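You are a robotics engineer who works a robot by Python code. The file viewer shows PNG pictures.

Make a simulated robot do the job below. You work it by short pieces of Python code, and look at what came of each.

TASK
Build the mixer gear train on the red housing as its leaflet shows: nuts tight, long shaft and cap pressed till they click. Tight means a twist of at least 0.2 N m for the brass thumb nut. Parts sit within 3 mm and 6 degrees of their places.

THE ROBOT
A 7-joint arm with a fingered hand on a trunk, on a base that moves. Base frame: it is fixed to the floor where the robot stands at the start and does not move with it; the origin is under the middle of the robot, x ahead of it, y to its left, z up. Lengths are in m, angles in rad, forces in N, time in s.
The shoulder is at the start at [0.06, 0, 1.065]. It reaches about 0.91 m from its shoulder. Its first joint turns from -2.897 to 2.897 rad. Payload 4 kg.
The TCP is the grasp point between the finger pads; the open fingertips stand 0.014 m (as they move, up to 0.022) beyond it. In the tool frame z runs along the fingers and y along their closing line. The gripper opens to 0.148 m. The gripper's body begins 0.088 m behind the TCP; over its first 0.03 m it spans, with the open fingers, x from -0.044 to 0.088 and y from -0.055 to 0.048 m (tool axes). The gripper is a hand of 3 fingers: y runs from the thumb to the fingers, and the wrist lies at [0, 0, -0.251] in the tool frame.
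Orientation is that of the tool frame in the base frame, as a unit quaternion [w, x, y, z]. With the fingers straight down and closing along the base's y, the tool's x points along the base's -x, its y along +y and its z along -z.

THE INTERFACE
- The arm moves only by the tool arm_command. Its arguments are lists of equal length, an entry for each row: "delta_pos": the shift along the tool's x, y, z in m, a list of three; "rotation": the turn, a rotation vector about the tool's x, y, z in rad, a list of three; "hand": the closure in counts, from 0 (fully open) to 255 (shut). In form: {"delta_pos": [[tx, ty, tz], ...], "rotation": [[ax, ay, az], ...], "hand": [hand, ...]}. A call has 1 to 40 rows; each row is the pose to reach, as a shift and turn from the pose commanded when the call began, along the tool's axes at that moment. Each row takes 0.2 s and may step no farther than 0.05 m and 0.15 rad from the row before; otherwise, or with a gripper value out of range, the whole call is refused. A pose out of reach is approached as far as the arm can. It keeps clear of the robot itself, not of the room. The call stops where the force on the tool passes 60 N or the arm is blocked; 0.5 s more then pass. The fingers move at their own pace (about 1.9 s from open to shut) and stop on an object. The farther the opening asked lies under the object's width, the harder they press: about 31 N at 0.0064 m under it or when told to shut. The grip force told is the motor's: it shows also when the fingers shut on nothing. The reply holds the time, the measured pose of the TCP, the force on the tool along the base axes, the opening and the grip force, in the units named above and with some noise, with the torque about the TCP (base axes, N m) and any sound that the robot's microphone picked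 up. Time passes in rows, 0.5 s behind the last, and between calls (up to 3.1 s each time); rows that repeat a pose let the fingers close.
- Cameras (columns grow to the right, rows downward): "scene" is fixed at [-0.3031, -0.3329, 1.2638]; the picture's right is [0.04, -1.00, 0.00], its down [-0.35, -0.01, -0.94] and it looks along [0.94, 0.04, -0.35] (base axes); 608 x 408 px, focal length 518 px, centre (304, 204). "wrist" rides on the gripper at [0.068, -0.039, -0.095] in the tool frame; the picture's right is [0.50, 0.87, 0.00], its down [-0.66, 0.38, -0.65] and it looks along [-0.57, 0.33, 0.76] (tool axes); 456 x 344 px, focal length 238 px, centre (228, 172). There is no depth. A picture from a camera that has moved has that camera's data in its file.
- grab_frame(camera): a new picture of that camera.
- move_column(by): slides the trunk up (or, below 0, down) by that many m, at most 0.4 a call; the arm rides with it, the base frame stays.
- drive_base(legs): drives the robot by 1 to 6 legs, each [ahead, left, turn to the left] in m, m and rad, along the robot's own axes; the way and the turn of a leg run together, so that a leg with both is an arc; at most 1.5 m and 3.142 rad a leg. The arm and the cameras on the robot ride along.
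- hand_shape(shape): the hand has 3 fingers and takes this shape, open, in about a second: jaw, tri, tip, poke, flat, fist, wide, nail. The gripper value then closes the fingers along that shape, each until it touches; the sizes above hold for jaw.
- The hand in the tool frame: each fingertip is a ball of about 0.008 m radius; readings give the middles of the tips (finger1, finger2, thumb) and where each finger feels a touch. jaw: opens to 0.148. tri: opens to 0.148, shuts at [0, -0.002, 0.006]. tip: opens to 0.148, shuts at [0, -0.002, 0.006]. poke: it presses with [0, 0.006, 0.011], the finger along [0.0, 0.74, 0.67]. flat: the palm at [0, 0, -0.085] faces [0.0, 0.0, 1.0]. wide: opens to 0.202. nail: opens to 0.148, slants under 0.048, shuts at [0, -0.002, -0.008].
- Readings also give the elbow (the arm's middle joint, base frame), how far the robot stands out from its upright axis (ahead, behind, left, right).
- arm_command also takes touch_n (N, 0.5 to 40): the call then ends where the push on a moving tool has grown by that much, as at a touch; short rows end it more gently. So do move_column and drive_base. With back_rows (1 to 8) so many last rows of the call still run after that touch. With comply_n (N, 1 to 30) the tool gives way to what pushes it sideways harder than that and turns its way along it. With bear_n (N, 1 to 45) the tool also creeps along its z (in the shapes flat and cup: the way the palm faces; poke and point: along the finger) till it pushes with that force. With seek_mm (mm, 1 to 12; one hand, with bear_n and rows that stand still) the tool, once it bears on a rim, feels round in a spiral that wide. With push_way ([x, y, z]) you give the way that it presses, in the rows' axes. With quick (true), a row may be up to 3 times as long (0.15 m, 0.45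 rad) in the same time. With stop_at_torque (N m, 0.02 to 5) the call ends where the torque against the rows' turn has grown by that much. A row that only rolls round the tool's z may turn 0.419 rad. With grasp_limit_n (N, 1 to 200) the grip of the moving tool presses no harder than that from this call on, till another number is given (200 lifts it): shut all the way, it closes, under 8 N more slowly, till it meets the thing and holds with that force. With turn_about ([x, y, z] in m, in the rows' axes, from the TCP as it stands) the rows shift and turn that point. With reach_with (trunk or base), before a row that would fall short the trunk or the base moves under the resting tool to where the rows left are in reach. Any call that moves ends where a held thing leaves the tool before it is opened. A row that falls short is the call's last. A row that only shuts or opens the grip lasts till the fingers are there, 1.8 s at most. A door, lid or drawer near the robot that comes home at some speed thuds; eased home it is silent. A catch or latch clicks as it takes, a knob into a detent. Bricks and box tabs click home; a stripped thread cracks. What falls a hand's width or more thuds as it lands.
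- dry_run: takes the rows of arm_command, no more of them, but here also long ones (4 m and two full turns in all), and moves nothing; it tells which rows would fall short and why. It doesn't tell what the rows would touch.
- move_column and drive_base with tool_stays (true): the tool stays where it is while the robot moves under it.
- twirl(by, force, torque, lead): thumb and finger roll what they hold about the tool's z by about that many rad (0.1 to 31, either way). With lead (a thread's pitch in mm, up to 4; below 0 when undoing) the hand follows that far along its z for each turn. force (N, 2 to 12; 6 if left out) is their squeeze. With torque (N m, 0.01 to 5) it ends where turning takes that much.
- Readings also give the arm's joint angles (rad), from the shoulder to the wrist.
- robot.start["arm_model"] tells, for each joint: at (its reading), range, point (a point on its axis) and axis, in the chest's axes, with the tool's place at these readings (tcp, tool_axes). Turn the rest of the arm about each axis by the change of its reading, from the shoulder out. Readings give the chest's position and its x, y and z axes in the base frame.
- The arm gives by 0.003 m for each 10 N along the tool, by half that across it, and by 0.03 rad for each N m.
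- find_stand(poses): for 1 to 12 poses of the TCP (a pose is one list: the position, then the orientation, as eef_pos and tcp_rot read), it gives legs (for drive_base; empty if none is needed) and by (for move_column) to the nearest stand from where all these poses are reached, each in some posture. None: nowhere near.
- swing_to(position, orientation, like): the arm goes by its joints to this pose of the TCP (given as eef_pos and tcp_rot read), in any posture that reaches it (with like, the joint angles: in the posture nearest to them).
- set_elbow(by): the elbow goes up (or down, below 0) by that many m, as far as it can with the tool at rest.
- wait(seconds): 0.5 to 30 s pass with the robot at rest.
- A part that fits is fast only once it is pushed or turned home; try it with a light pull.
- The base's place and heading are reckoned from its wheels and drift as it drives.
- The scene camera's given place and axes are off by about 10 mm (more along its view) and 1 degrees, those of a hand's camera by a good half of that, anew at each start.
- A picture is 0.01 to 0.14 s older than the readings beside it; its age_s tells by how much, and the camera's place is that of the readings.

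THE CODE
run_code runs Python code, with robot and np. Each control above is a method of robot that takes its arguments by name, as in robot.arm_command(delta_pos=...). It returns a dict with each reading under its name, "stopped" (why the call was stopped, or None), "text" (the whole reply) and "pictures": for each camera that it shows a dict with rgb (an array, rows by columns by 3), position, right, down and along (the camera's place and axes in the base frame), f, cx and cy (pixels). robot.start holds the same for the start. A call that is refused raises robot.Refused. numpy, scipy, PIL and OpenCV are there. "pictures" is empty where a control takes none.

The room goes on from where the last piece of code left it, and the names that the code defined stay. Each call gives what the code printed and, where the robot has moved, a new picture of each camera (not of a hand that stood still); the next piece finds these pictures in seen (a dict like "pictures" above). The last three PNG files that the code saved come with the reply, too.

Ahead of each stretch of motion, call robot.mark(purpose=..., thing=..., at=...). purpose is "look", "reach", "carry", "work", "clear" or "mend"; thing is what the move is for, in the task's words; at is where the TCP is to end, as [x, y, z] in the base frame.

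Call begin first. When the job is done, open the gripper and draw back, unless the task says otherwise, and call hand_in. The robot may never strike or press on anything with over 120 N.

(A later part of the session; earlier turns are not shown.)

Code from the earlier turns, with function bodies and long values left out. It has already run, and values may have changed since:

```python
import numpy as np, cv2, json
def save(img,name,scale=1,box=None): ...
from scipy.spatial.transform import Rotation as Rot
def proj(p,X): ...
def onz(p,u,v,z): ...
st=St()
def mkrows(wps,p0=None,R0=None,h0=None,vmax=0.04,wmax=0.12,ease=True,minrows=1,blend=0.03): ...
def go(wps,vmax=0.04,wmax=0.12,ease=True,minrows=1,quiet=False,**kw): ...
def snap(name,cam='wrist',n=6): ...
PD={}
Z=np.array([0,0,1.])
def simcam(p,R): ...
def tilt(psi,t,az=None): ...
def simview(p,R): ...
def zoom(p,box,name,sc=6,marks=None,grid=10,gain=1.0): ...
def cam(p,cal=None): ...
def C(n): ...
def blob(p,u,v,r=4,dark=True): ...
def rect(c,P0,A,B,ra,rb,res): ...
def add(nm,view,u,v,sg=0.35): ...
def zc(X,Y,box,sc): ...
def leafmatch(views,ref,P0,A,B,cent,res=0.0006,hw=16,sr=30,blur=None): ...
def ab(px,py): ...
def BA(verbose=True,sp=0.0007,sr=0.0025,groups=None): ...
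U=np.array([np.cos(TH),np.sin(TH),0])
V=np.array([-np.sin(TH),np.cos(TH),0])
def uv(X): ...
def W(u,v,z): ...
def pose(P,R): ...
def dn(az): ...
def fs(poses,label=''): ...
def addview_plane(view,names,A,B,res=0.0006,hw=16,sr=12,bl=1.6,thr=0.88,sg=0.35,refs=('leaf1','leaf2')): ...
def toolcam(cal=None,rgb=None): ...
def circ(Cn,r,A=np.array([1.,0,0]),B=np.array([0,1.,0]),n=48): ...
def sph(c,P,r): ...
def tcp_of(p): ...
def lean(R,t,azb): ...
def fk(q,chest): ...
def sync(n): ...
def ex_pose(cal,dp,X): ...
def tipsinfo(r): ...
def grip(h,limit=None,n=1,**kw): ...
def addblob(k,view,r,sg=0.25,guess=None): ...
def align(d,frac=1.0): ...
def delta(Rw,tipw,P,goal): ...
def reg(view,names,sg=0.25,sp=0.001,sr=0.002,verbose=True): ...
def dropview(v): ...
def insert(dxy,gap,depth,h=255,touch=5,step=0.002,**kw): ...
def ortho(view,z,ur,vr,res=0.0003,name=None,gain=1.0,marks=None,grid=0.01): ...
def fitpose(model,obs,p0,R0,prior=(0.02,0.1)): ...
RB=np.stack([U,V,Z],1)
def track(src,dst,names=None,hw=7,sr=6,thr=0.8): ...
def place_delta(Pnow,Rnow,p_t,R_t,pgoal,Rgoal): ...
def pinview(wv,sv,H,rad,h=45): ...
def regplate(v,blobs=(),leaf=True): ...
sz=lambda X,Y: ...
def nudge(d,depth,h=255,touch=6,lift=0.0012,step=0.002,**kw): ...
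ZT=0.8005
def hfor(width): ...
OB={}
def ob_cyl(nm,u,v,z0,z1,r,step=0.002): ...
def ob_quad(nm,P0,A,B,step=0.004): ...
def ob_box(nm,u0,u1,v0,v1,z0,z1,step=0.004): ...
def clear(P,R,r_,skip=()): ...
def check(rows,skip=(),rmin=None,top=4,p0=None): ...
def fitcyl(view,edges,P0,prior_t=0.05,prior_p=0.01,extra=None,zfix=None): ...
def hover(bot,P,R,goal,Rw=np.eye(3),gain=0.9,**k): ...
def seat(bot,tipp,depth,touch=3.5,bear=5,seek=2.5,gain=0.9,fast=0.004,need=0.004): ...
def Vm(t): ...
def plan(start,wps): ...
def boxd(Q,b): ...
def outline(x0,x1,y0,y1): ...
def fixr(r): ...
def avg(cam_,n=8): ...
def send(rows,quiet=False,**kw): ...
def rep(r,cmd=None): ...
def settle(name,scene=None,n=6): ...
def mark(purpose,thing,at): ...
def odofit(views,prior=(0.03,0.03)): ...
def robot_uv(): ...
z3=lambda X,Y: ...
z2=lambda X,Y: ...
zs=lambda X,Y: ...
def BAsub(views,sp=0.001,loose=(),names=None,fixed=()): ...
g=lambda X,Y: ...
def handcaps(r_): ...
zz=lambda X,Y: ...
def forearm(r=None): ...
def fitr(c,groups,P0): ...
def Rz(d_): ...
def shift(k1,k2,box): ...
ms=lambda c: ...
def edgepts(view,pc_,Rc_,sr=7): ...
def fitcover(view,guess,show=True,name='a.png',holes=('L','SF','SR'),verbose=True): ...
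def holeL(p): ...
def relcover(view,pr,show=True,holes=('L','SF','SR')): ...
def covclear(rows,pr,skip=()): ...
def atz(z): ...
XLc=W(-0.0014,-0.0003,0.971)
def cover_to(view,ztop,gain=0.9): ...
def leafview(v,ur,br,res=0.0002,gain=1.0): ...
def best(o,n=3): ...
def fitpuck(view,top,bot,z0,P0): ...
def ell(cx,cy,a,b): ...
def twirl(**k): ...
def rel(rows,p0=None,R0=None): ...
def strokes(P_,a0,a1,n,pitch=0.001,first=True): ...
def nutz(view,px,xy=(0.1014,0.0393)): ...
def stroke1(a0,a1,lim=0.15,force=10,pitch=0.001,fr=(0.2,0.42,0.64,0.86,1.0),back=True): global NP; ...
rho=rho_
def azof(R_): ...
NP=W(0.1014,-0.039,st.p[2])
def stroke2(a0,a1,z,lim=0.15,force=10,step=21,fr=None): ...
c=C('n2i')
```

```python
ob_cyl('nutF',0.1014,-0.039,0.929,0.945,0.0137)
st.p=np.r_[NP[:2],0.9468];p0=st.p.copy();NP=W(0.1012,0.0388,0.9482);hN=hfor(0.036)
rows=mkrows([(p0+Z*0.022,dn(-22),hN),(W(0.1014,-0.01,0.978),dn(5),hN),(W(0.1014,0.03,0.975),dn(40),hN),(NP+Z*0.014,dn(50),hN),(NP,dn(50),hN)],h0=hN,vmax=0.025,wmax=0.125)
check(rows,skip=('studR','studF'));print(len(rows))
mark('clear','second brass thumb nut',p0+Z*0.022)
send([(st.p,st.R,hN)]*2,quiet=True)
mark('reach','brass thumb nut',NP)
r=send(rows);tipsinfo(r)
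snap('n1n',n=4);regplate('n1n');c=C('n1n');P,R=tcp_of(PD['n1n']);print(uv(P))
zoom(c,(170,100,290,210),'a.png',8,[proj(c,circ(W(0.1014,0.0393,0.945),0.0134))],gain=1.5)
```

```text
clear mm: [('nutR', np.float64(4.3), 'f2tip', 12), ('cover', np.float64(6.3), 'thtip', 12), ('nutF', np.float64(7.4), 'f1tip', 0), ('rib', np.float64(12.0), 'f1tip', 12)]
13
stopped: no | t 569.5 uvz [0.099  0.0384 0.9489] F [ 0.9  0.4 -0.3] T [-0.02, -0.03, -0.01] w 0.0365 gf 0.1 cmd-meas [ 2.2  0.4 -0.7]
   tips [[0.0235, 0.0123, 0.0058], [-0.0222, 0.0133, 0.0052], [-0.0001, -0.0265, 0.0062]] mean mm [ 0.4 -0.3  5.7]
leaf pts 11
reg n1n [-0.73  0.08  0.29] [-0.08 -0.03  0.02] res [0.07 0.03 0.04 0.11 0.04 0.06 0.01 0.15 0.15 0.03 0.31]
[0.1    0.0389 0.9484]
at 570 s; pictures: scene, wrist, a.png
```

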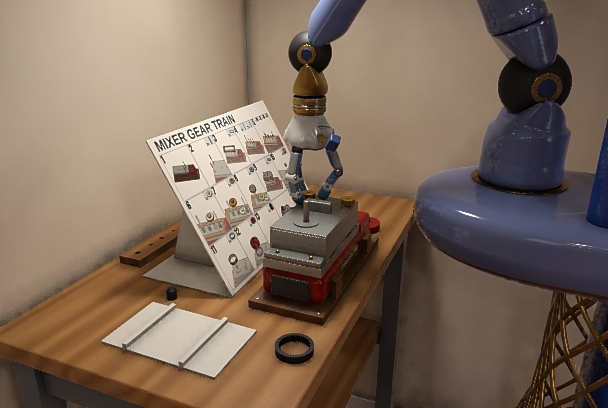

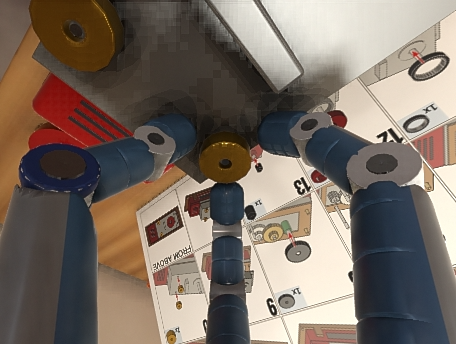

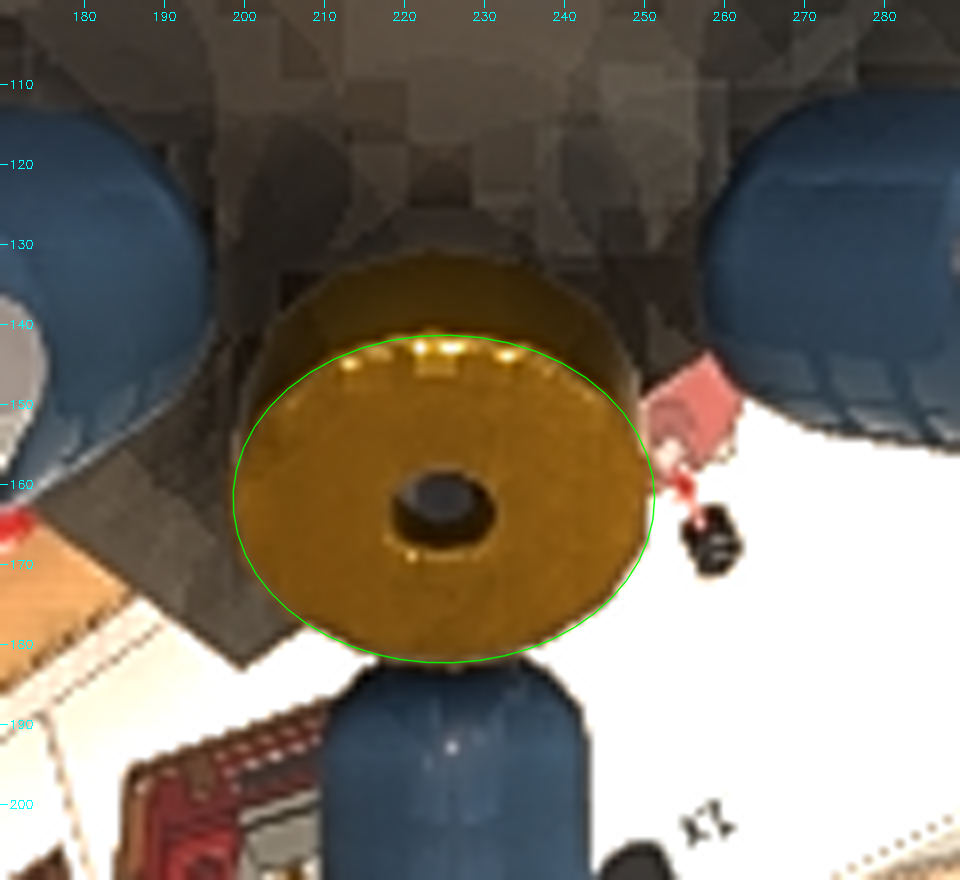

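```python
sync('n1n');NP=W(0.1014,0.0393,0.9475)
mark('work','brass thumb nut',NP)
r=send([(NP,dn(50),hN),(NP,dn(50),255),(NP,dn(50),255)],grasp_limit_n=22)
r=send([(NP,dn(a),255) for a in np.arange(46,-15,-4)],stop_at_torque=0.29);print(azof(st.R))
for i in range(2):
    r=fixr(robot.wait(seconds=0.5));st.last=r;print(r['torque'],r['mean force'],r.get('touch'))
snap('n1o',n=4);c=C('n1o');print(uv(tcp_of(PD['n1o'])[0]))
zoom(c,(170,100,290,210),'a.png',8,gain=1.5)
```

```text
stopped: no | t 571.1 uvz [0.0991 0.0384 0.9485] F [0.  0.5 0.5] T [-0.05, 0.01, -0.04] w 0.022 gf 22.9 cmd-meas [ 2.3  0.9 -1. ]
   > mean force: [-0.46, 0.37, -0.08]
   > touch: [[0.0114, 0.0059, 0.0052], [-0.0109, 0.0044, 0.0052], [0.0001, -0.0138, 0.0051]]
stopped: stopped in row 6: the torque grew by the amount asked; the commanded pose is now the measu | t 573.5 uvz [0.0995 0.0384 0.9473] F [ 1.1  1.1 -0.3] T [0.01, 0.03, 0.32] w 0.0222 gf 22.1 cmd-meas [1.9 0.9 0.2]
   > touch: [[0.0115, 0.0052, 0.0046], [-0.0103, 0.0061, 0.0055], [0.0012, -0.0142, 0.0046]]
28.42516358494597
[-0.02, 0.02, 0.34] [1.58, 0.69, 0.03] [[0.012, 0.0051, 0.005], [-0.0096, 0.0059, 0.0051], [0.0006, -0.0139, 0.005]]
[0.0, -0.01, 0.34] [0.93, 1.02, 0.5] [[0.0112, 0.0055, 0.0054], [-0.0102, 0.0053, 0.0049], [0.0005, -0.0134, 0.0054]]
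[0.1021 0.0395 0.9463]
at 575 s; pictures: scene, wrist, a.png
```

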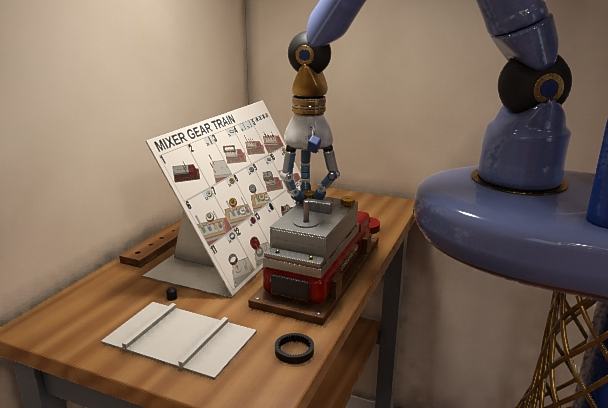

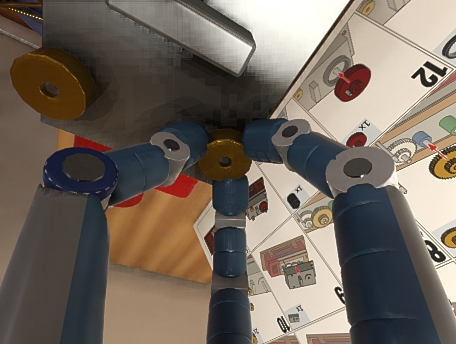

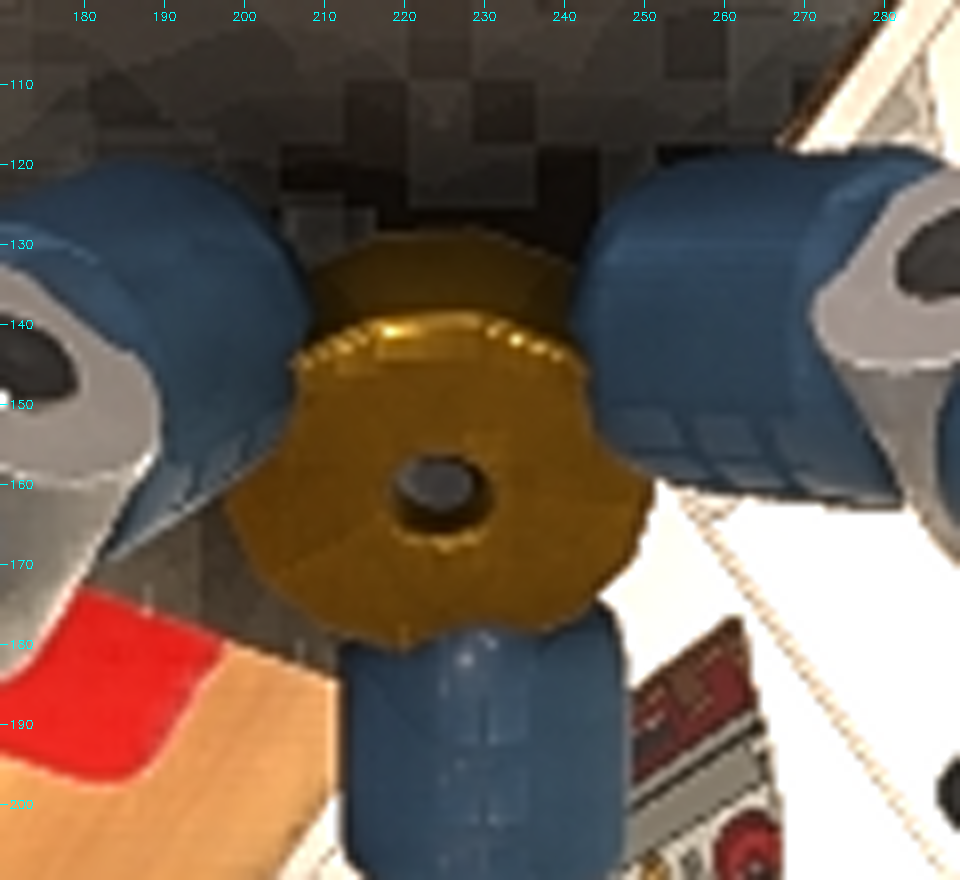

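```python
st.p=tcp_of(PD['n1o'])[0];p0=st.p.copy();hR=hfor(0.068);RR=dn(60);GR=W(-0.169,-0.052,0.858)
rows=mkrows([(p0+Z*0.03,dn(31),hN),(W(0.07,0.025,1.0),dn(38),hfor(0.045)),(W(-0.04,-0.02,1.0),dn(50),hR),(W(-0.13,-0.046,0.955),RR,hR),(W(-0.165,-0.052,0.90),RR,hR),(GR,RR,hR)],h0=hN,vmax=0.04)
check(rows,skip=('studR','ring'),top=5);tx=robot.dry_run(**rel(rows))['text'];print(len(rows),tx)
if tx.startswith('every'):
    mark('clear','brass thumb nut',p0+Z*0.03)
    send([(st.p,st.R,hN)]*2,quiet=True)
    mark('reach','ring gear',W(-0.169,-0.052,0.815))
    r=send(rows);tipsinfo(r)
    settle('rg1','t31',n=5);save(PD['rg1']['rgb'],'a.png',2)
    s=cam(PD['t31']);zoom(s,(255,175,385,285),'b.png',8,gain=1.3)
```

```text
clear mm: [('nutR', np.float64(13.1), 'f1tip', 0), ('shL', np.float64(16.3), 'f2tip', 5), ('rib', np.float64(23.9), 'f1tip', 1), ('cover', np.float64(25.0), 'thtip', 0), ('nutF', np.float64(28.3), 'thtip', 1)]
12 every row is in reach
fingertips at the last pose, as now bent (base frame): [[0.307, -0.283, 0.855], [0.334, -0.276, 0.855], [0.326, -0.307, 0.855]]
stopped: no | t 578.7 uvz [-0.1746 -0.0522  0.8605] F [ 0.4 -0.1 -1.2] T [-0.02, 0.02, 0.01] w 0.0676 gf 0.0 cmd-meas [ 5.6  0.2 -2.5]
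   tips [[0.0362, 0.0207, 0.0062], [-0.0367, 0.0212, 0.0065], [0.0008, -0.042, 0.0059]] mean mm [ 0.1 -0.   6.2]
at 579 s; pictures: scene, wrist, a.png, b.png
```

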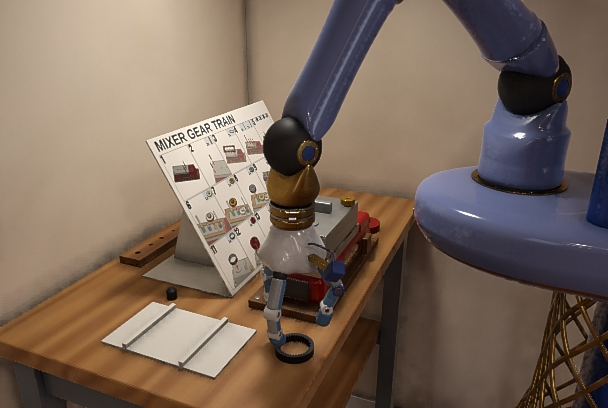

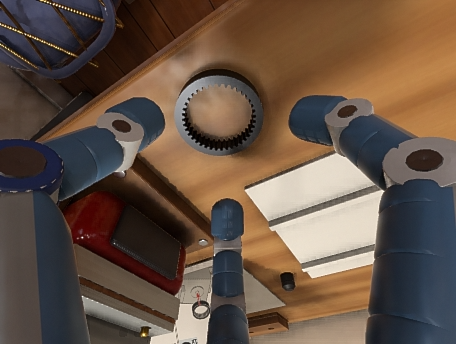

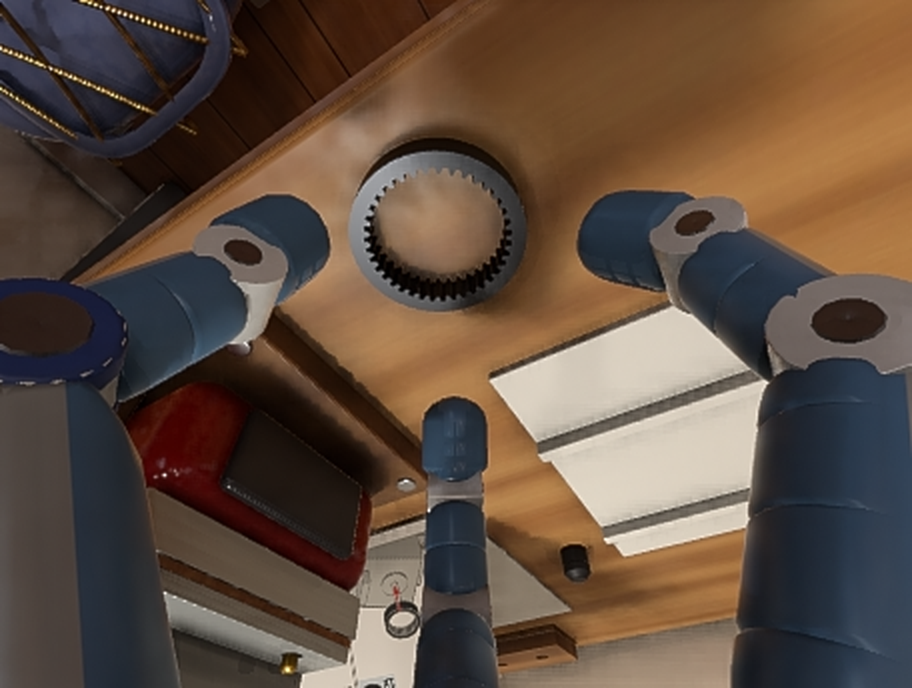

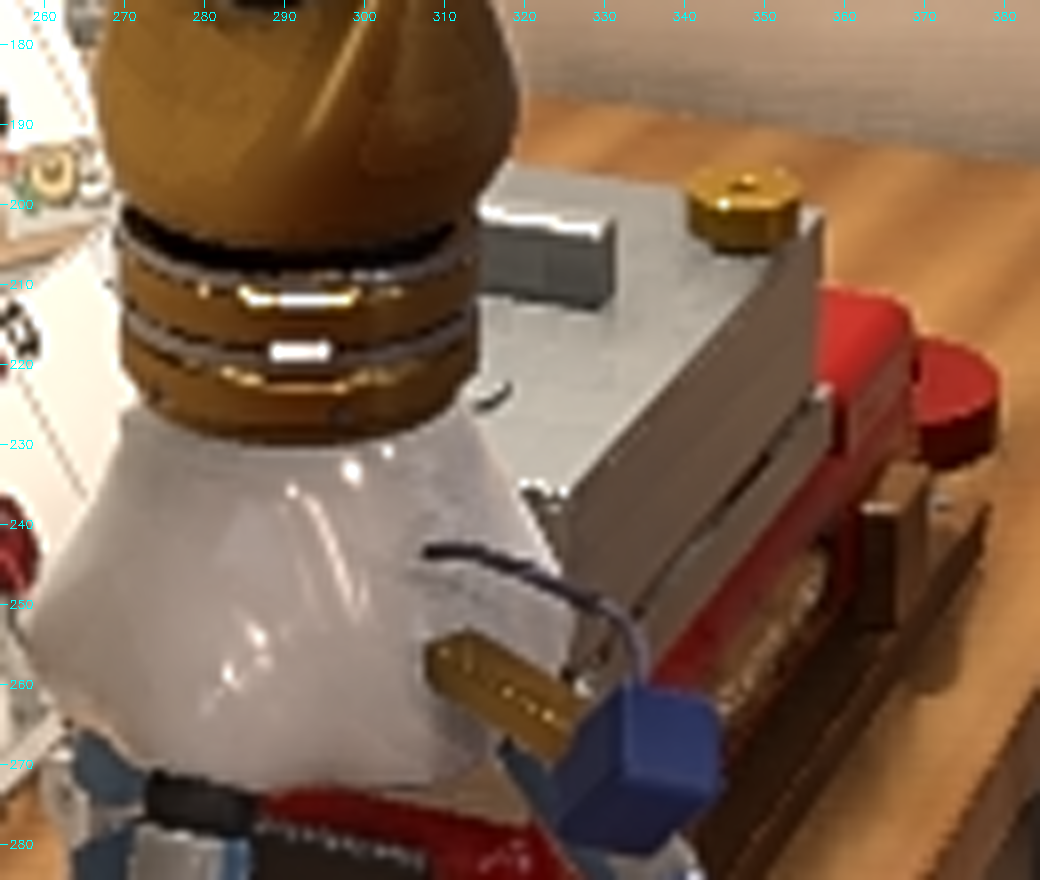

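```python
c=C('rg1');P,R=tcp_of(PD['rg1']);print(uv(P),np.degrees(Rot.from_matrix(R@RR.T).as_rotvec()))
zoom(c,(168,60,272,164),'a.png',9,gain=1.5)
zoom(c,(70,240,200,344),'b.png',8,[proj(c,np.array([W(-0.063,v_,z_) for v_ in (-0.05,0.05)])) for z_ in (0.8839,)],gain=1.8)
```

```text
[-0.1722 -0.0523  0.8593] [ 0.3111  0.1339 -0.2743]
at 579 s; pictures: a.png, b.png
```

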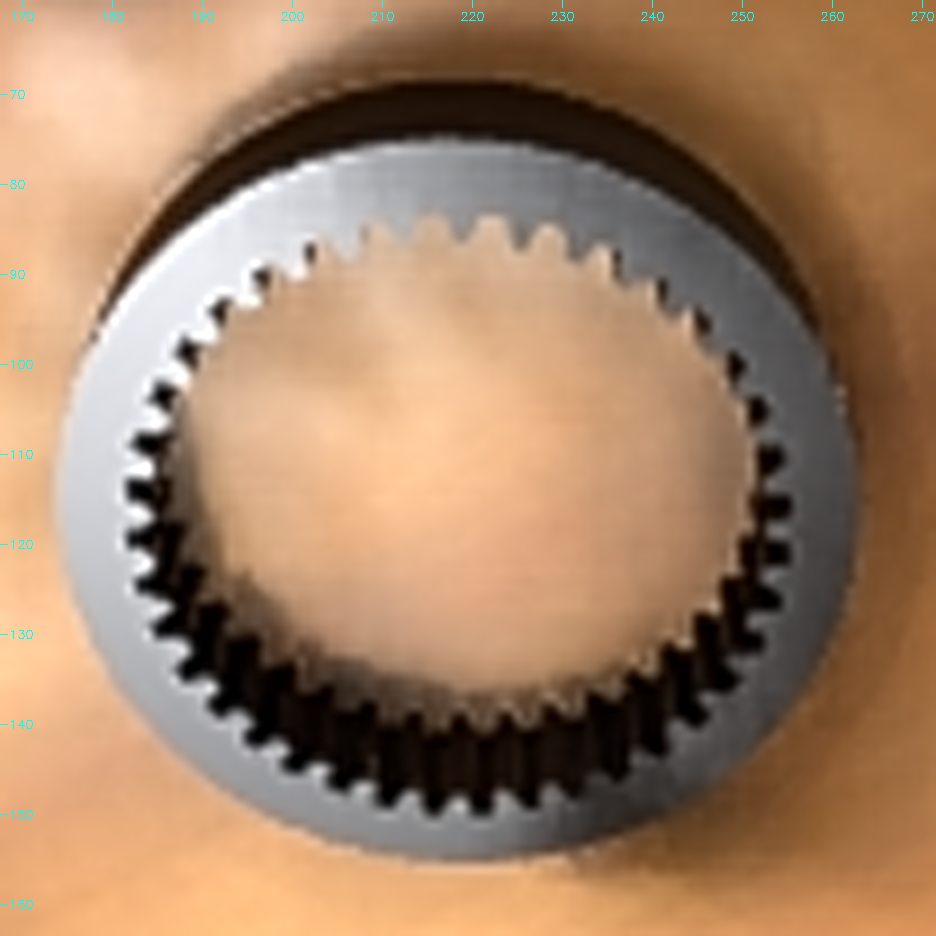

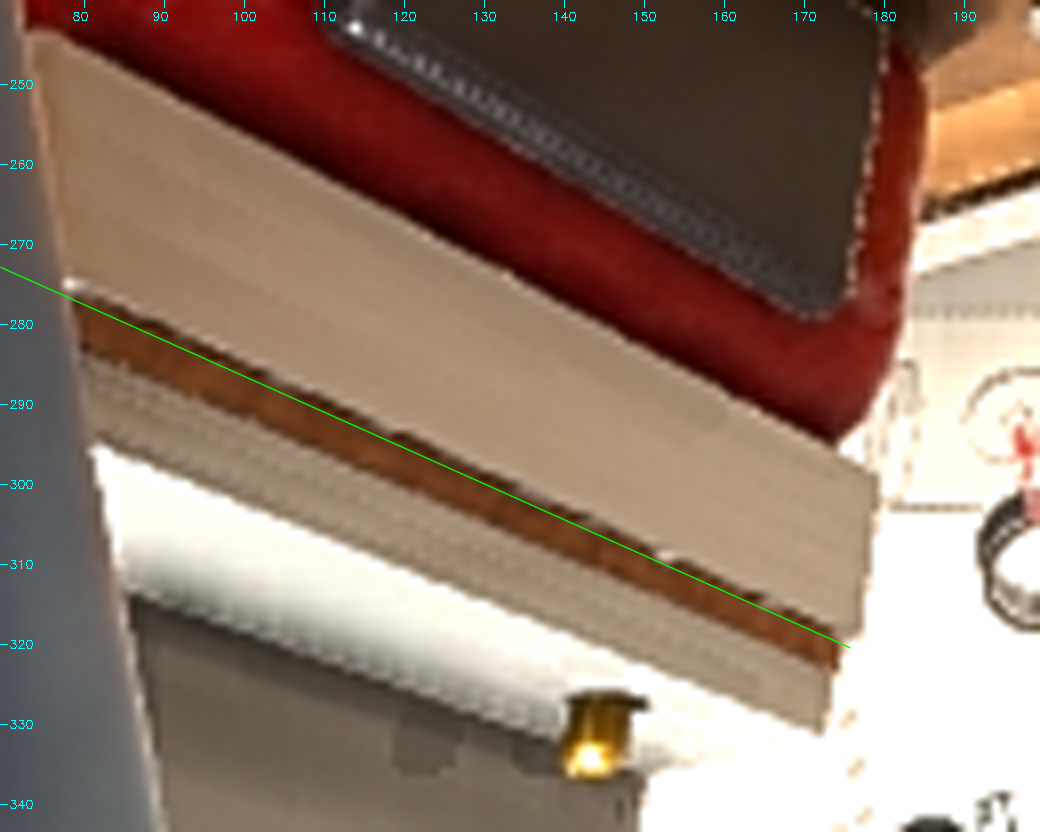

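```python
top=[(173.6,114),(263.2,114),(218,74.7),(218,155.2),(186,142.2),(250,142.7),(187,86),(249,85.7)]
T,rr_,hr_=fitpuck('rg1',top,[(218,68.3),(195,74),(240,73.3)],ZT,W(-0.169,-0.052,0))
print('rel',RB.T@(T-P)*1e3,'inner',[np.linalg.norm((onz(c,*p,T[2])-T)[:2]).round(4) for p in [(218,86.8),(218,147.3),(185,114),(252,115)]])
zoom(c,(168,60,272,164),'a.png',7,[proj(c,circ(T,rr_)),proj(c,circ(T-Z*hr_,rr_)),proj(c,circ(T,0.0215))],gain=1.5)
print(uv(onz(cam(PD['t25']),293.7,346.0,0.8125)))
```

```text
top [-0.1676 -0.0541  0.8118] r 0.0287 h 0.0113 [ 0.1  1.1 -0.4  1.   0.6 -2.6 -1.   1.  -1.1  0.3  1. ]
rel [  4.5935  -1.7596 -47.4963] inner [np.float64(0.0216), np.float64(0.0219), np.float64(0.0216), np.float64(0.0218)]
[-0.1733 -0.054   0.8125]
at 579 s; pictures: a.png
```

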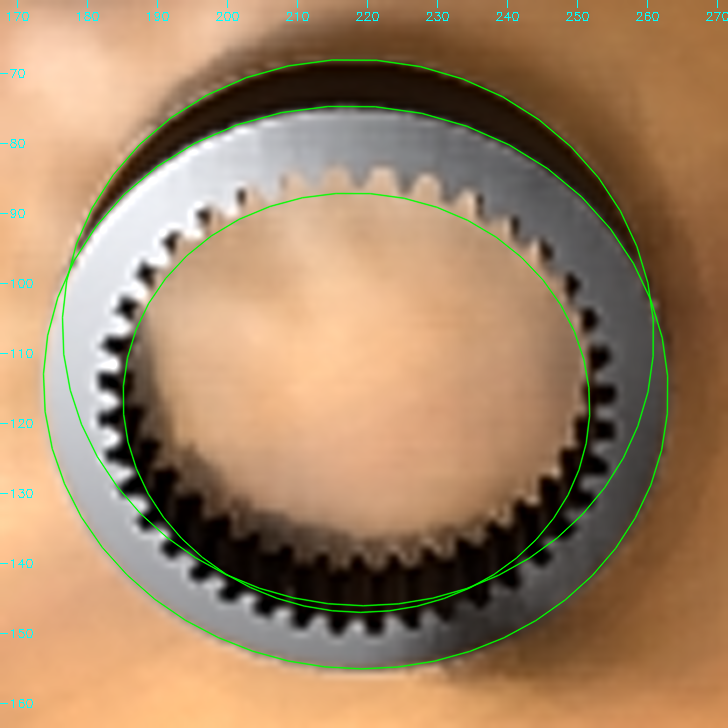

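```python
st.p=P.copy();st.R=R.copy();OB.pop('ring',None)
G=np.r_[T[:2],0.8150]
r=go([(G+Z*0.02,RR,hR),(G+Z*0.006,RR,hR)],vmax=0.022)
r=send([(G+Z*x,st.R,st.hand) for x in (0.002,0.0,-0.002)],touch_n=3.5)
r=grip(255,limit=14,n=3)
snap('rg2',n=3);c=C('rg2');P,R=tcp_of(PD['rg2']);print(uv(P))
zoom(c,(150,90,305,220),'a.png',6,gain=1.4)
```

```text
stopped: no | t 580.3 uvz [-0.1662 -0.0517  0.8228] F [ 0.3 -1.  -0.2] T [-0.01, 0.02, 0.02] w 0.0676 gf 0.0 cmd-meas [-1.4 -2.4 -1.8]
stopped: no | t 581.4 uvz [-0.1677 -0.0531  0.816 ] F [-0.5  0.4  2.4] T [0.02, 0.12, -0.01] w 0.0675 gf 0.1 cmd-meas [ 0.1 -0.9 -3. ]
   > touch: [[0.0373, 0.0197, 0.0153], -, -]
stopped: no | t 583.0 uvz [-0.1672 -0.0514  0.8154] F [-0.6  0.6  0.4] T [0.01, 0.04, -0.03] w 0.0531 gf 14.1 cmd-meas [-0.4 -2.6 -2.4]
   > mean force: [-0.47, 0.26, 2.22]
   > touch: [[0.0273, 0.0159, 0.0053], [-0.0237, 0.0145, 0.005], [0.001, -0.028, 0.0046]]
   tips [[0.0307, 0.0184, 0.0057], [-0.0284, 0.0157, 0.0051], [-0.0004, -0.0319, 0.0053]] mean mm [0.6 0.7 5.4]
[-0.1644 -0.0509  0.8141]
at 583 s; pictures: scene, wrist, a.png
```

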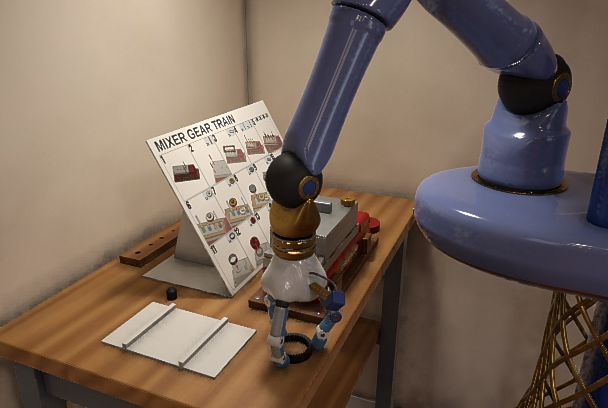

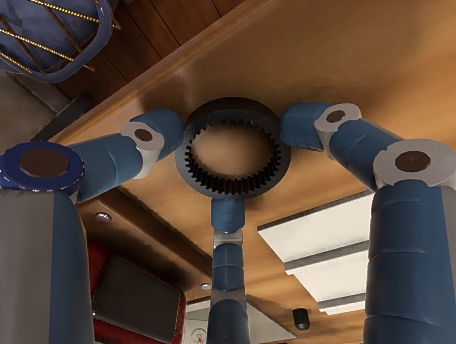

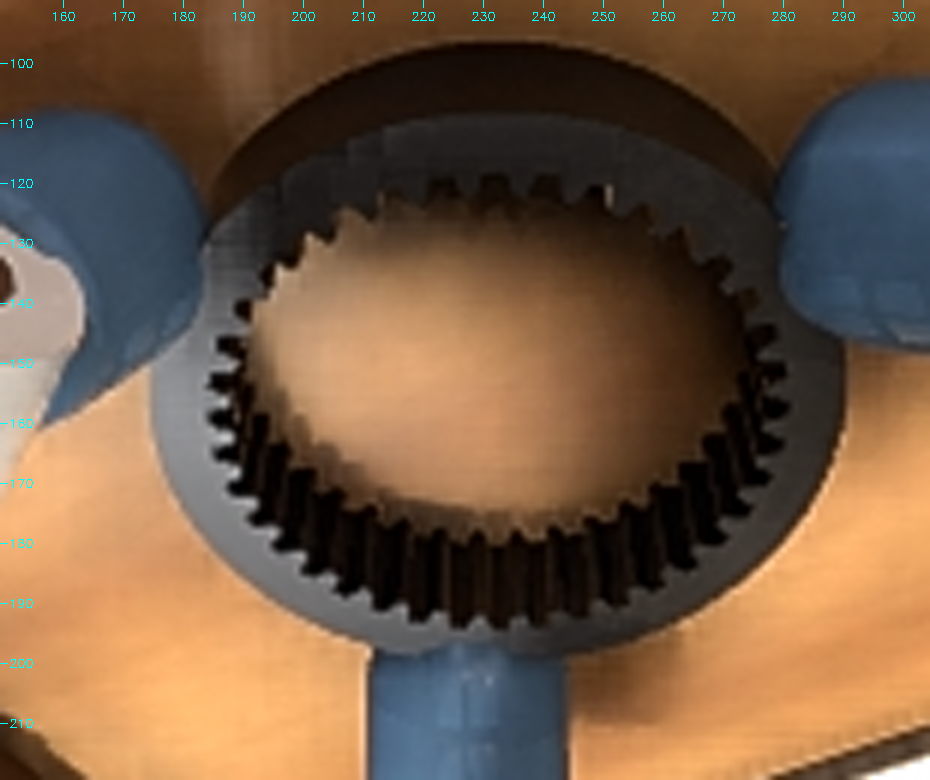

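```python
st.p=(np.array(st.last['eef_pos'])+P)/2-Z*0.002;p0=st.p.copy()
off=np.array([-0.0026,0.0010,0]);offw=RB@off   # ring centre relative to TCP, from the picture
Tg=W(-0.0014,-0.0003,0)-offw
def at_(z): return np.r_[Tg[:2],z]
rows=mkrows([(W(-0.16,-0.05,0.89),RR),(W(-0.125,-0.038,0.96),RR),(W(-0.06,-0.017,0.998),RR),(at_(1.0)-U*0.006,RR),(at_(0.988),RR),(at_(0.955),RR)],vmax=0.032)
rho_=rho;rho=lambda h:0.034;check(rows,top=5);rho=rho_
tx=robot.dry_run(**rel(rows))['text'];print(len(rows),tx,[uv(r_[0]).round(3).tolist() for r_ in rows])
if tx.startswith('every'):
    mark('carry','ring gear',at_(0.944))
    r=send(rows);tipsinfo(r)
    settle('rg3','t32',n=4);regplate('rg3');c=C('rg3');P,R=tcp_of(PD['rg3']);print(uv(P))
    zoom(c,(150,80,305,220),'a.png',6,[proj(c,circ(W(-0.0014,-0.0003,0.9335),0.0215))],gain=1.4)
    s=cam(PD['t32']);zoom(s,(270,180,350,245),'b.png',12,gain=1.3)
```

```text
clear mm: [('cover', np.float64(13.4), 'f1tip', 11), ('shL', np.float64(18.1), 'f1tip', 11), ('rib', np.float64(21.3), 'f2tip', 11), ('tray', np.float64(35.9), 'f2tip', 0), ('hbase', np.float64(42.5), 'f2tip', 0)]
12 every row is in reach
fingertips at the last pose, as now bent (base frame): [[0.466, -0.29, 0.951], [0.525, -0.283, 0.951], [0.505, -0.335, 0.951]] [[-0.164, -0.051, 0.83], [-0.162, -0.05, 0.862], [-0.159, -0.05, 0.893], [-0.145, -0.045, 0.921], [-0.131, -0.04, 0.949], [-0.109, -0.033, 0.969], [-0.083, -0.024, 0.985], [-0.056, -0.016, 0.998], [-0.026, -0.007, 0.999], [-0.0, -0.001, 0.991], [0.001, -0.001, 0.966], [0.001, -0.001, 0.955]]
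stopped: no | t 585.8 uvz [ 0.0003 -0.0006  0.9558] F [ 0.7 -0.3 -1.1] T [0.01, -0.02, -0.02] w 0.0523 gf 14.2 cmd-meas [ 0.9 -0.7 -0.8]
   > touch: [[0.0273, 0.0158, 0.005], [-0.0229, 0.0154, 0.0049], [0.0008, -0.0262, 0.0056]]
   tips [[0.0307, 0.0184, 0.0057], [-0.0283, 0.0173, 0.0045], [0.0002, -0.0311, 0.005]] mean mm [0.9 1.5 5.1]
leaf pts 13
reg rg3 [0.21 1.27 0.5 ] [-0.05 -0.05 -0.03] res [0.06 0.06 0.04 0.05 0.11 0.05 0.05 0.02 0.12 0.07 0.08 0.08 0.3 ]
[ 0.0015 -0.0004  0.9557]
at 586 s; pictures: scene, wrist, a.png, b.png
```

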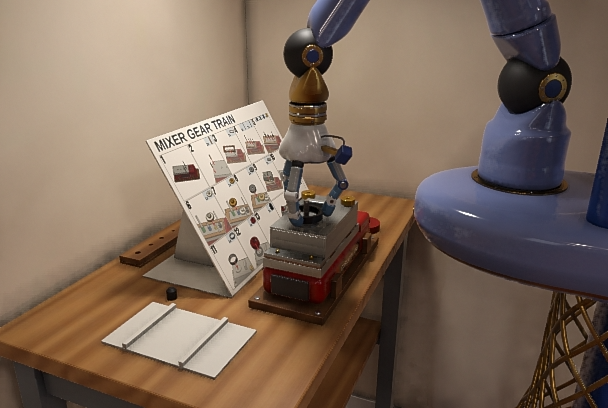

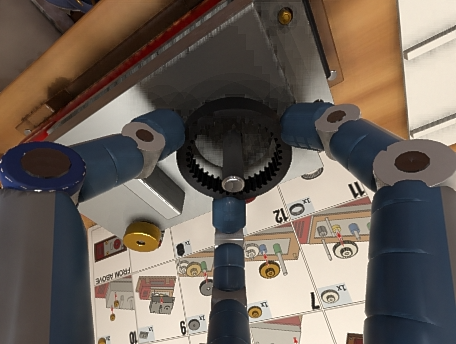

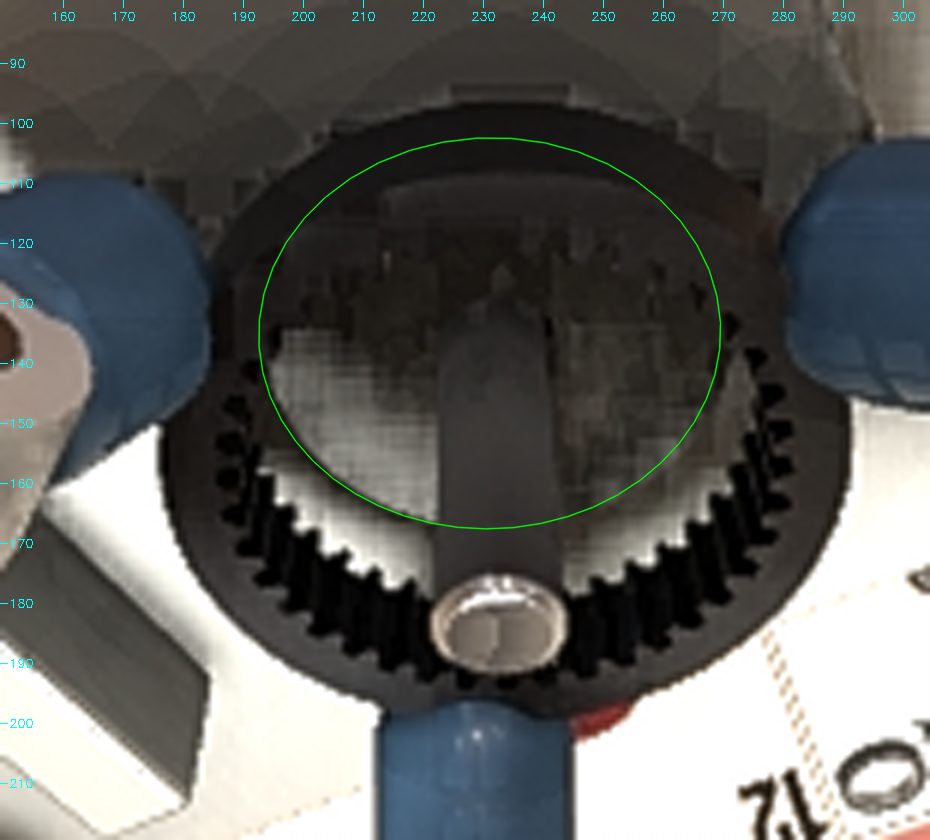

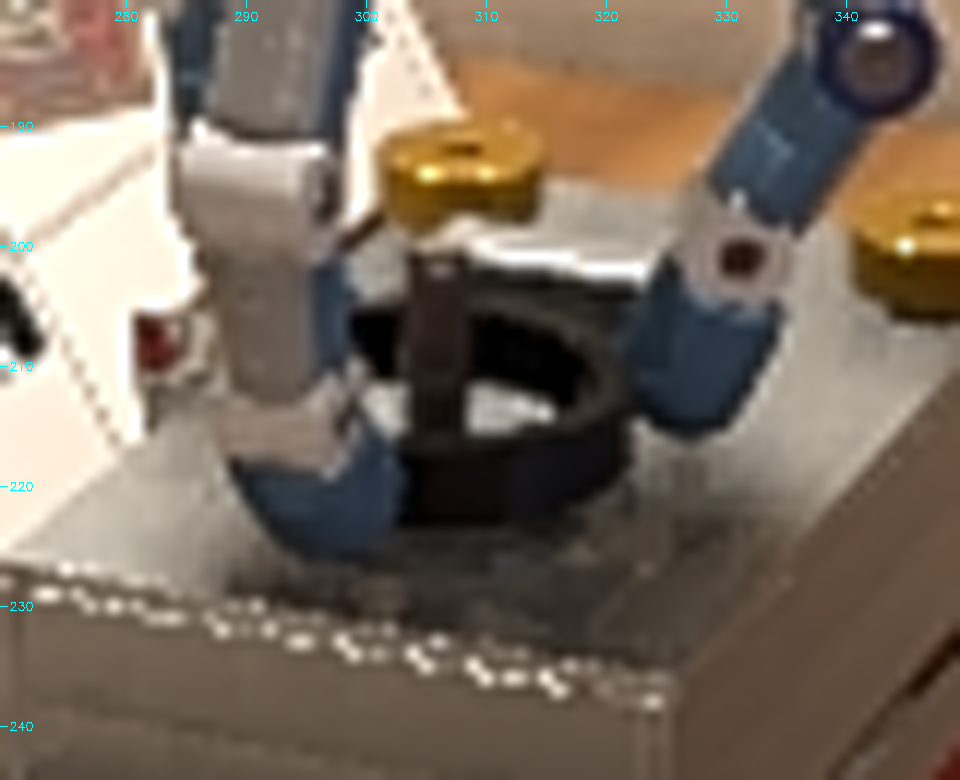

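```python
T2,A2=fitcyl('rg2',[(0,0.0287,[(174.5,156),(290.5,154),(232,108.2),(188,185),(278,183),(205,195),(258,195.7),(205,113.3),(260,113)]),(0.012,0.0287,[(232,96.2),(205,103),(260,102.3),(190,116),(274,114)])],tcp_of(PD['rg2'])[0]-Z*0.003,prior_t=0.2)
T,A=fitcyl('rg3',[(0,0.0287,[(175.8,156),(291.5,154),(233,108.0),(189,185),(279,183.3),(206,195),(259,196),(213,111),(254,110.3)]),(0.012,0.0287,[(233,96.2),(206,103),(261,102.3),(191,116),(275,114)])],P-Z*0.003,prior_t=0.2)
a1=np.cross(A,V);a1/=np.linalg.norm(a1);a2=np.cross(A,a1)
bot=T-A*0.012;print('bot',uv(bot))
B0=W(-0.0014,-0.0003,0.9335)
zoom(c,(150,80,305,220),'a.png',6,[proj(c,circ(T,0.0287,a1,a2)),proj(c,circ(bot,0.0287,a1,a2)),proj(c,circ(bot,0.0217,a1,a2)),proj(c,circ(XLc,0.004))],gain=2.6)
print('boss edge',[uv(onz(c,*p,0.9335)).round(4) for p in [(197,152.5),(207,160.5),(220,166),(245,165.5),(256,160.5),(264,153)]])
print('boss r',[np.linalg.norm((onz(c,*p,0.9335)-B0)[:2]).round(4) for p in [(197,152.5),(207,160.5),(220,166),(245,165.5),(256,160.5),(264,153)]], 'shaft top',uv(onz(c,232.6,184.4,0.971)))
```

```text
fit: top [-0.1672 -0.0498  0.8113] axis tilt deg (u,v) [-0.6 -1.8] rms px 0.46 sd mm [0.1 0.1 0.2] deg [0.4 0.4]
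fit: top [-0.0018  0.001   0.9529] axis tilt deg (u,v) [-0.6 -2. ] rms px 0.43 sd mm [0.1 0.1 0.2] deg [0.4 0.4]
bot [-0.0017  0.0015  0.9409]
boss edge [array([ 0.0207, -0.002 ,  0.9335]), array([0.019 , 0.006 , 0.9335]), array([0.0146, 0.0137, 0.9335]), array([0.0011, 0.0213, 0.9335]), array([-0.0065,  0.0212,  0.9335]), array([-0.013 ,  0.0185,  0.9335])]
boss r [np.float64(0.0222), np.float64(0.0214), np.float64(0.0213), np.float64(0.0217), np.float64(0.0221), np.float64(0.0221)] shaft top [-0.002  -0.0008  0.971 ]
at 586 s; pictures: a.png
```

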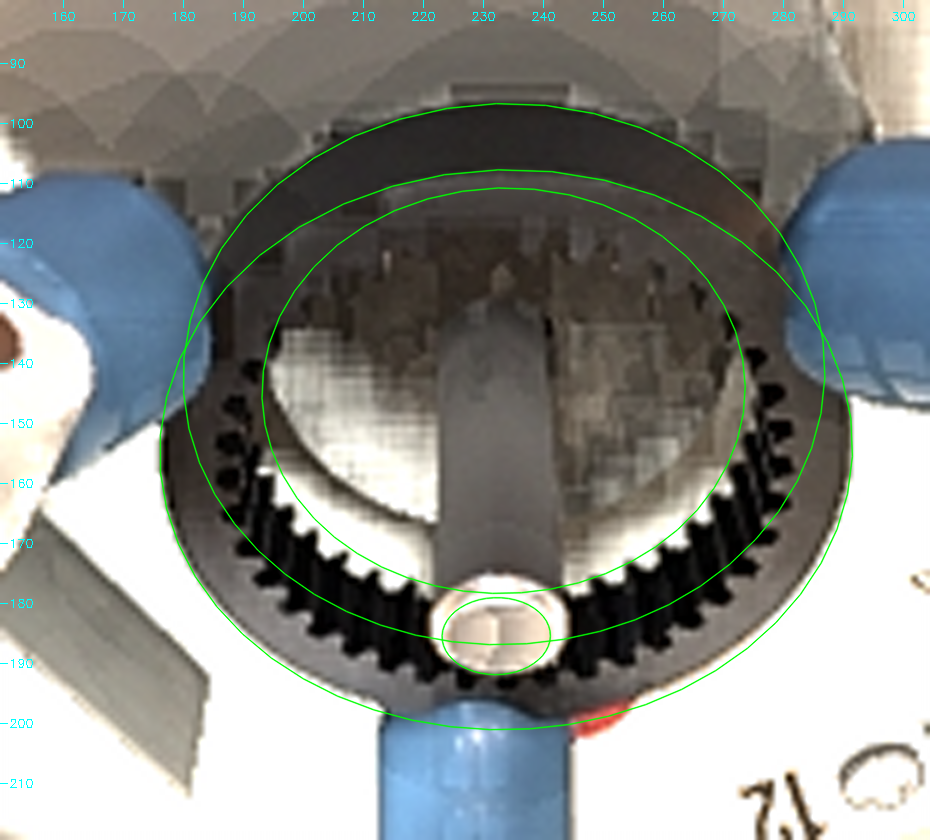

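```python
bot=W(-0.0018,0.0012,0.9409);B0=W(-0.0017,-0.0005,0.934)
d=B0-bot;q=st.p+d*[0.9,0.9,0];z0=st.last['eef_pos'][2]
r=send([(q-Z*x,st.R,255) for x in (0.002,0.0045,0.006,0.0075,0.009,0.0105,0.012,0.0135)],touch_n=3.5);tipsinfo(r);print('down mm',(z0-r['eef_pos'][2])*1e3)
settle('rg4','t33',n=4);regplate('rg4');c=C('rg4');P4,R4=tcp_of(PD['rg4']);print(uv(P4),'moved',RB.T@(P4-P)*1e3)
zoom(c,(150,80,305,220),'a.png',6,gain=2.0)
s=cam(PD['t33']);zoom(s,(275,195,340,245),'b.png',14,[proj(s,circ(W(-0.0017,-0.0005,0.930),0.0287))],gain=1.5)
```

```text
stopped: stopped in row 7: the force on the tool changed by as much as was asked; the commanded pos | t 588.2 uvz [ 0.0002 -0.0043  0.9486] F [ 0.1 -0.4  1.1] T [0.03, 0.0, 0.0] w 0.0517 gf 14.2 cmd-meas [ 1.1  1.5 -7.1]
   > touch: [[0.0271, 0.0171, 0.0051], [-0.0218, 0.0165, 0.0053], [0.0006, -0.0266, 0.0055]]
   tips [[0.0322, 0.0185, 0.0055], [-0.0274, 0.0184, 0.0054], [0.0002, -0.0311, 0.005]] mean mm [1.7 1.9 5.3]
down mm 7.499999999999951
leaf pts 13
reg rg4 [ 0.55 -0.12  0.48] [ 0.02 -0.01 -0.08] res [0.11 0.02 0.06 0.04 0.11 0.08 0.11 0.06 0.07 0.03 0.13 0.1  0.23]
[ 0.0014 -0.0034  0.9488] moved [-0.0669 -3.0355 -6.8769]
at 589 s; pictures: scene, wrist, a.png, b.png
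```

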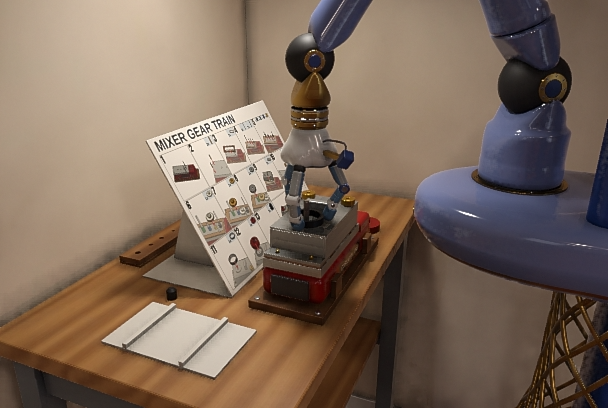

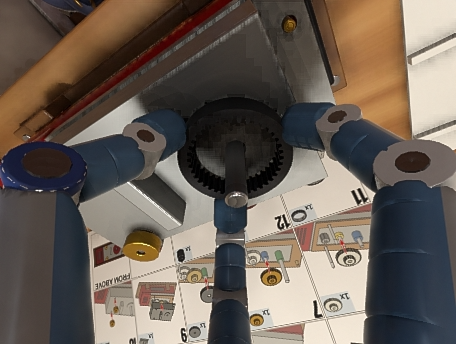

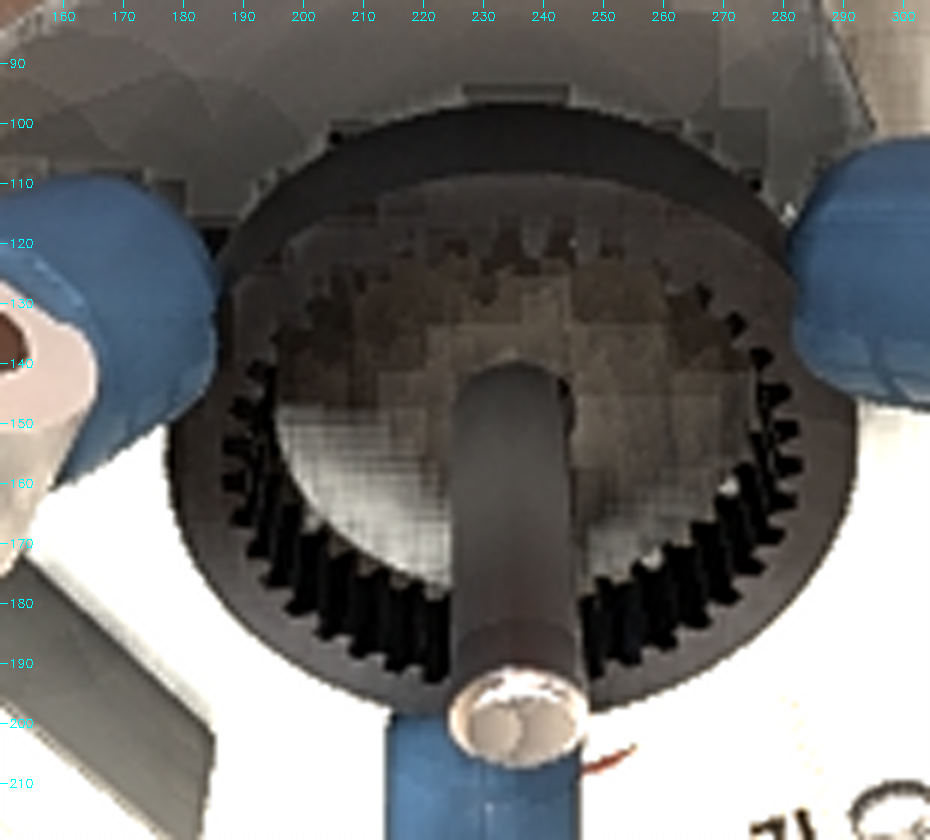

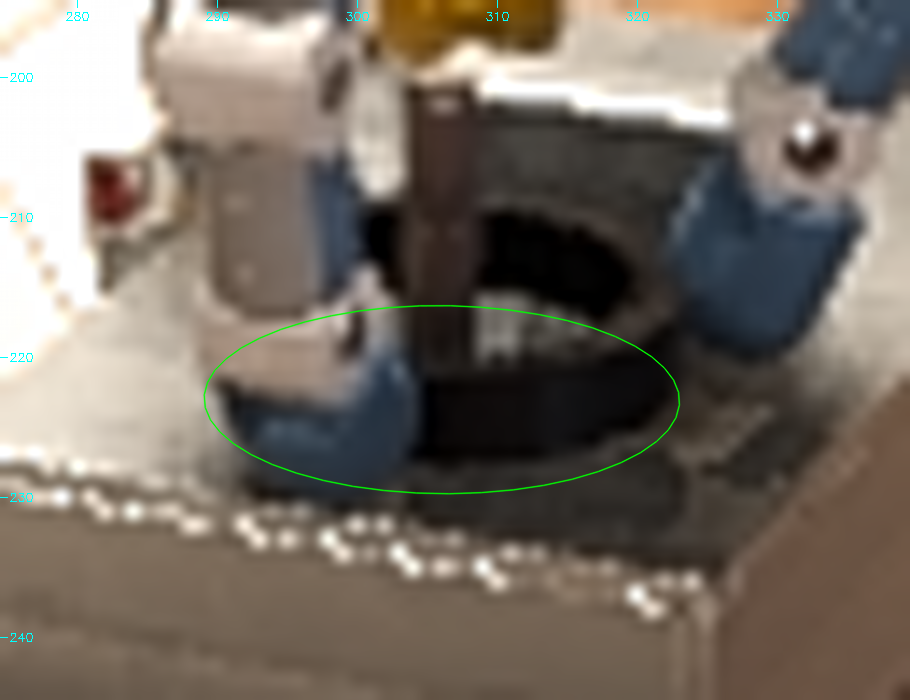

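```python
z0=st.last['eef_pos'][2];q=st.p+U*0.0006+V*0.001
r=send([(q,st.R,255)]*3,bear_n=3.5,seek_mm=2,push_way=(st.R.T@(-Z)).tolist());tipsinfo(r);print('sank',(z0-r['eef_pos'][2])*1e3)
snap('rg5',n=4);PD['t34']=avg('scene',10);regplate('rg5');c=C('rg5');P5,R5=tcp_of(PD['rg5']);print(uv(P5),'moved',RB.T@(P5-P4)*1e3)
zoom(c,(150,80,305,220),'a.png',6,gain=2.0)
s=cam(PD['t34']);zoom(s,(275,195,340,245),'b.png',14,[proj(s,circ(W(-0.0017,-0.0005,0.930),0.0287))],gain=1.5)
```

```text
stopped: no | t 606.0 uvz [ 0.0011 -0.0035  0.9467] F [ 3.6 -0.6 14.7] T [-0.04, -0.06, 0.08] w 0.046 gf 14.2 cmd-meas [-0.3  0.2  1.9]
   > mean force: [0.86, 0.21, 1.92]
   > the tool went since the first touch: [0.0008, -0.0005, 0.0001]
   tips [[0.0291, 0.018, 0.0049], [-0.0258, 0.0117, 0.0056], [-0.0007, -0.0271, 0.0053]] mean mm [0.9 0.9 5.3]
sank 2.0000000000000018
leaf pts 12
reg rg5 [-0.04  0.92 -0.05] [-0.04  0.01  0.  ] res [0.1  0.05 0.11 0.07 0.3  0.11 0.07 0.16 0.22 0.17 0.21 0.34]
[ 0.0024 -0.0022  0.9462] moved [ 1.0156  1.1537 -2.6055]
at 606 s; pictures: scene, wrist, a.png, b.png
```

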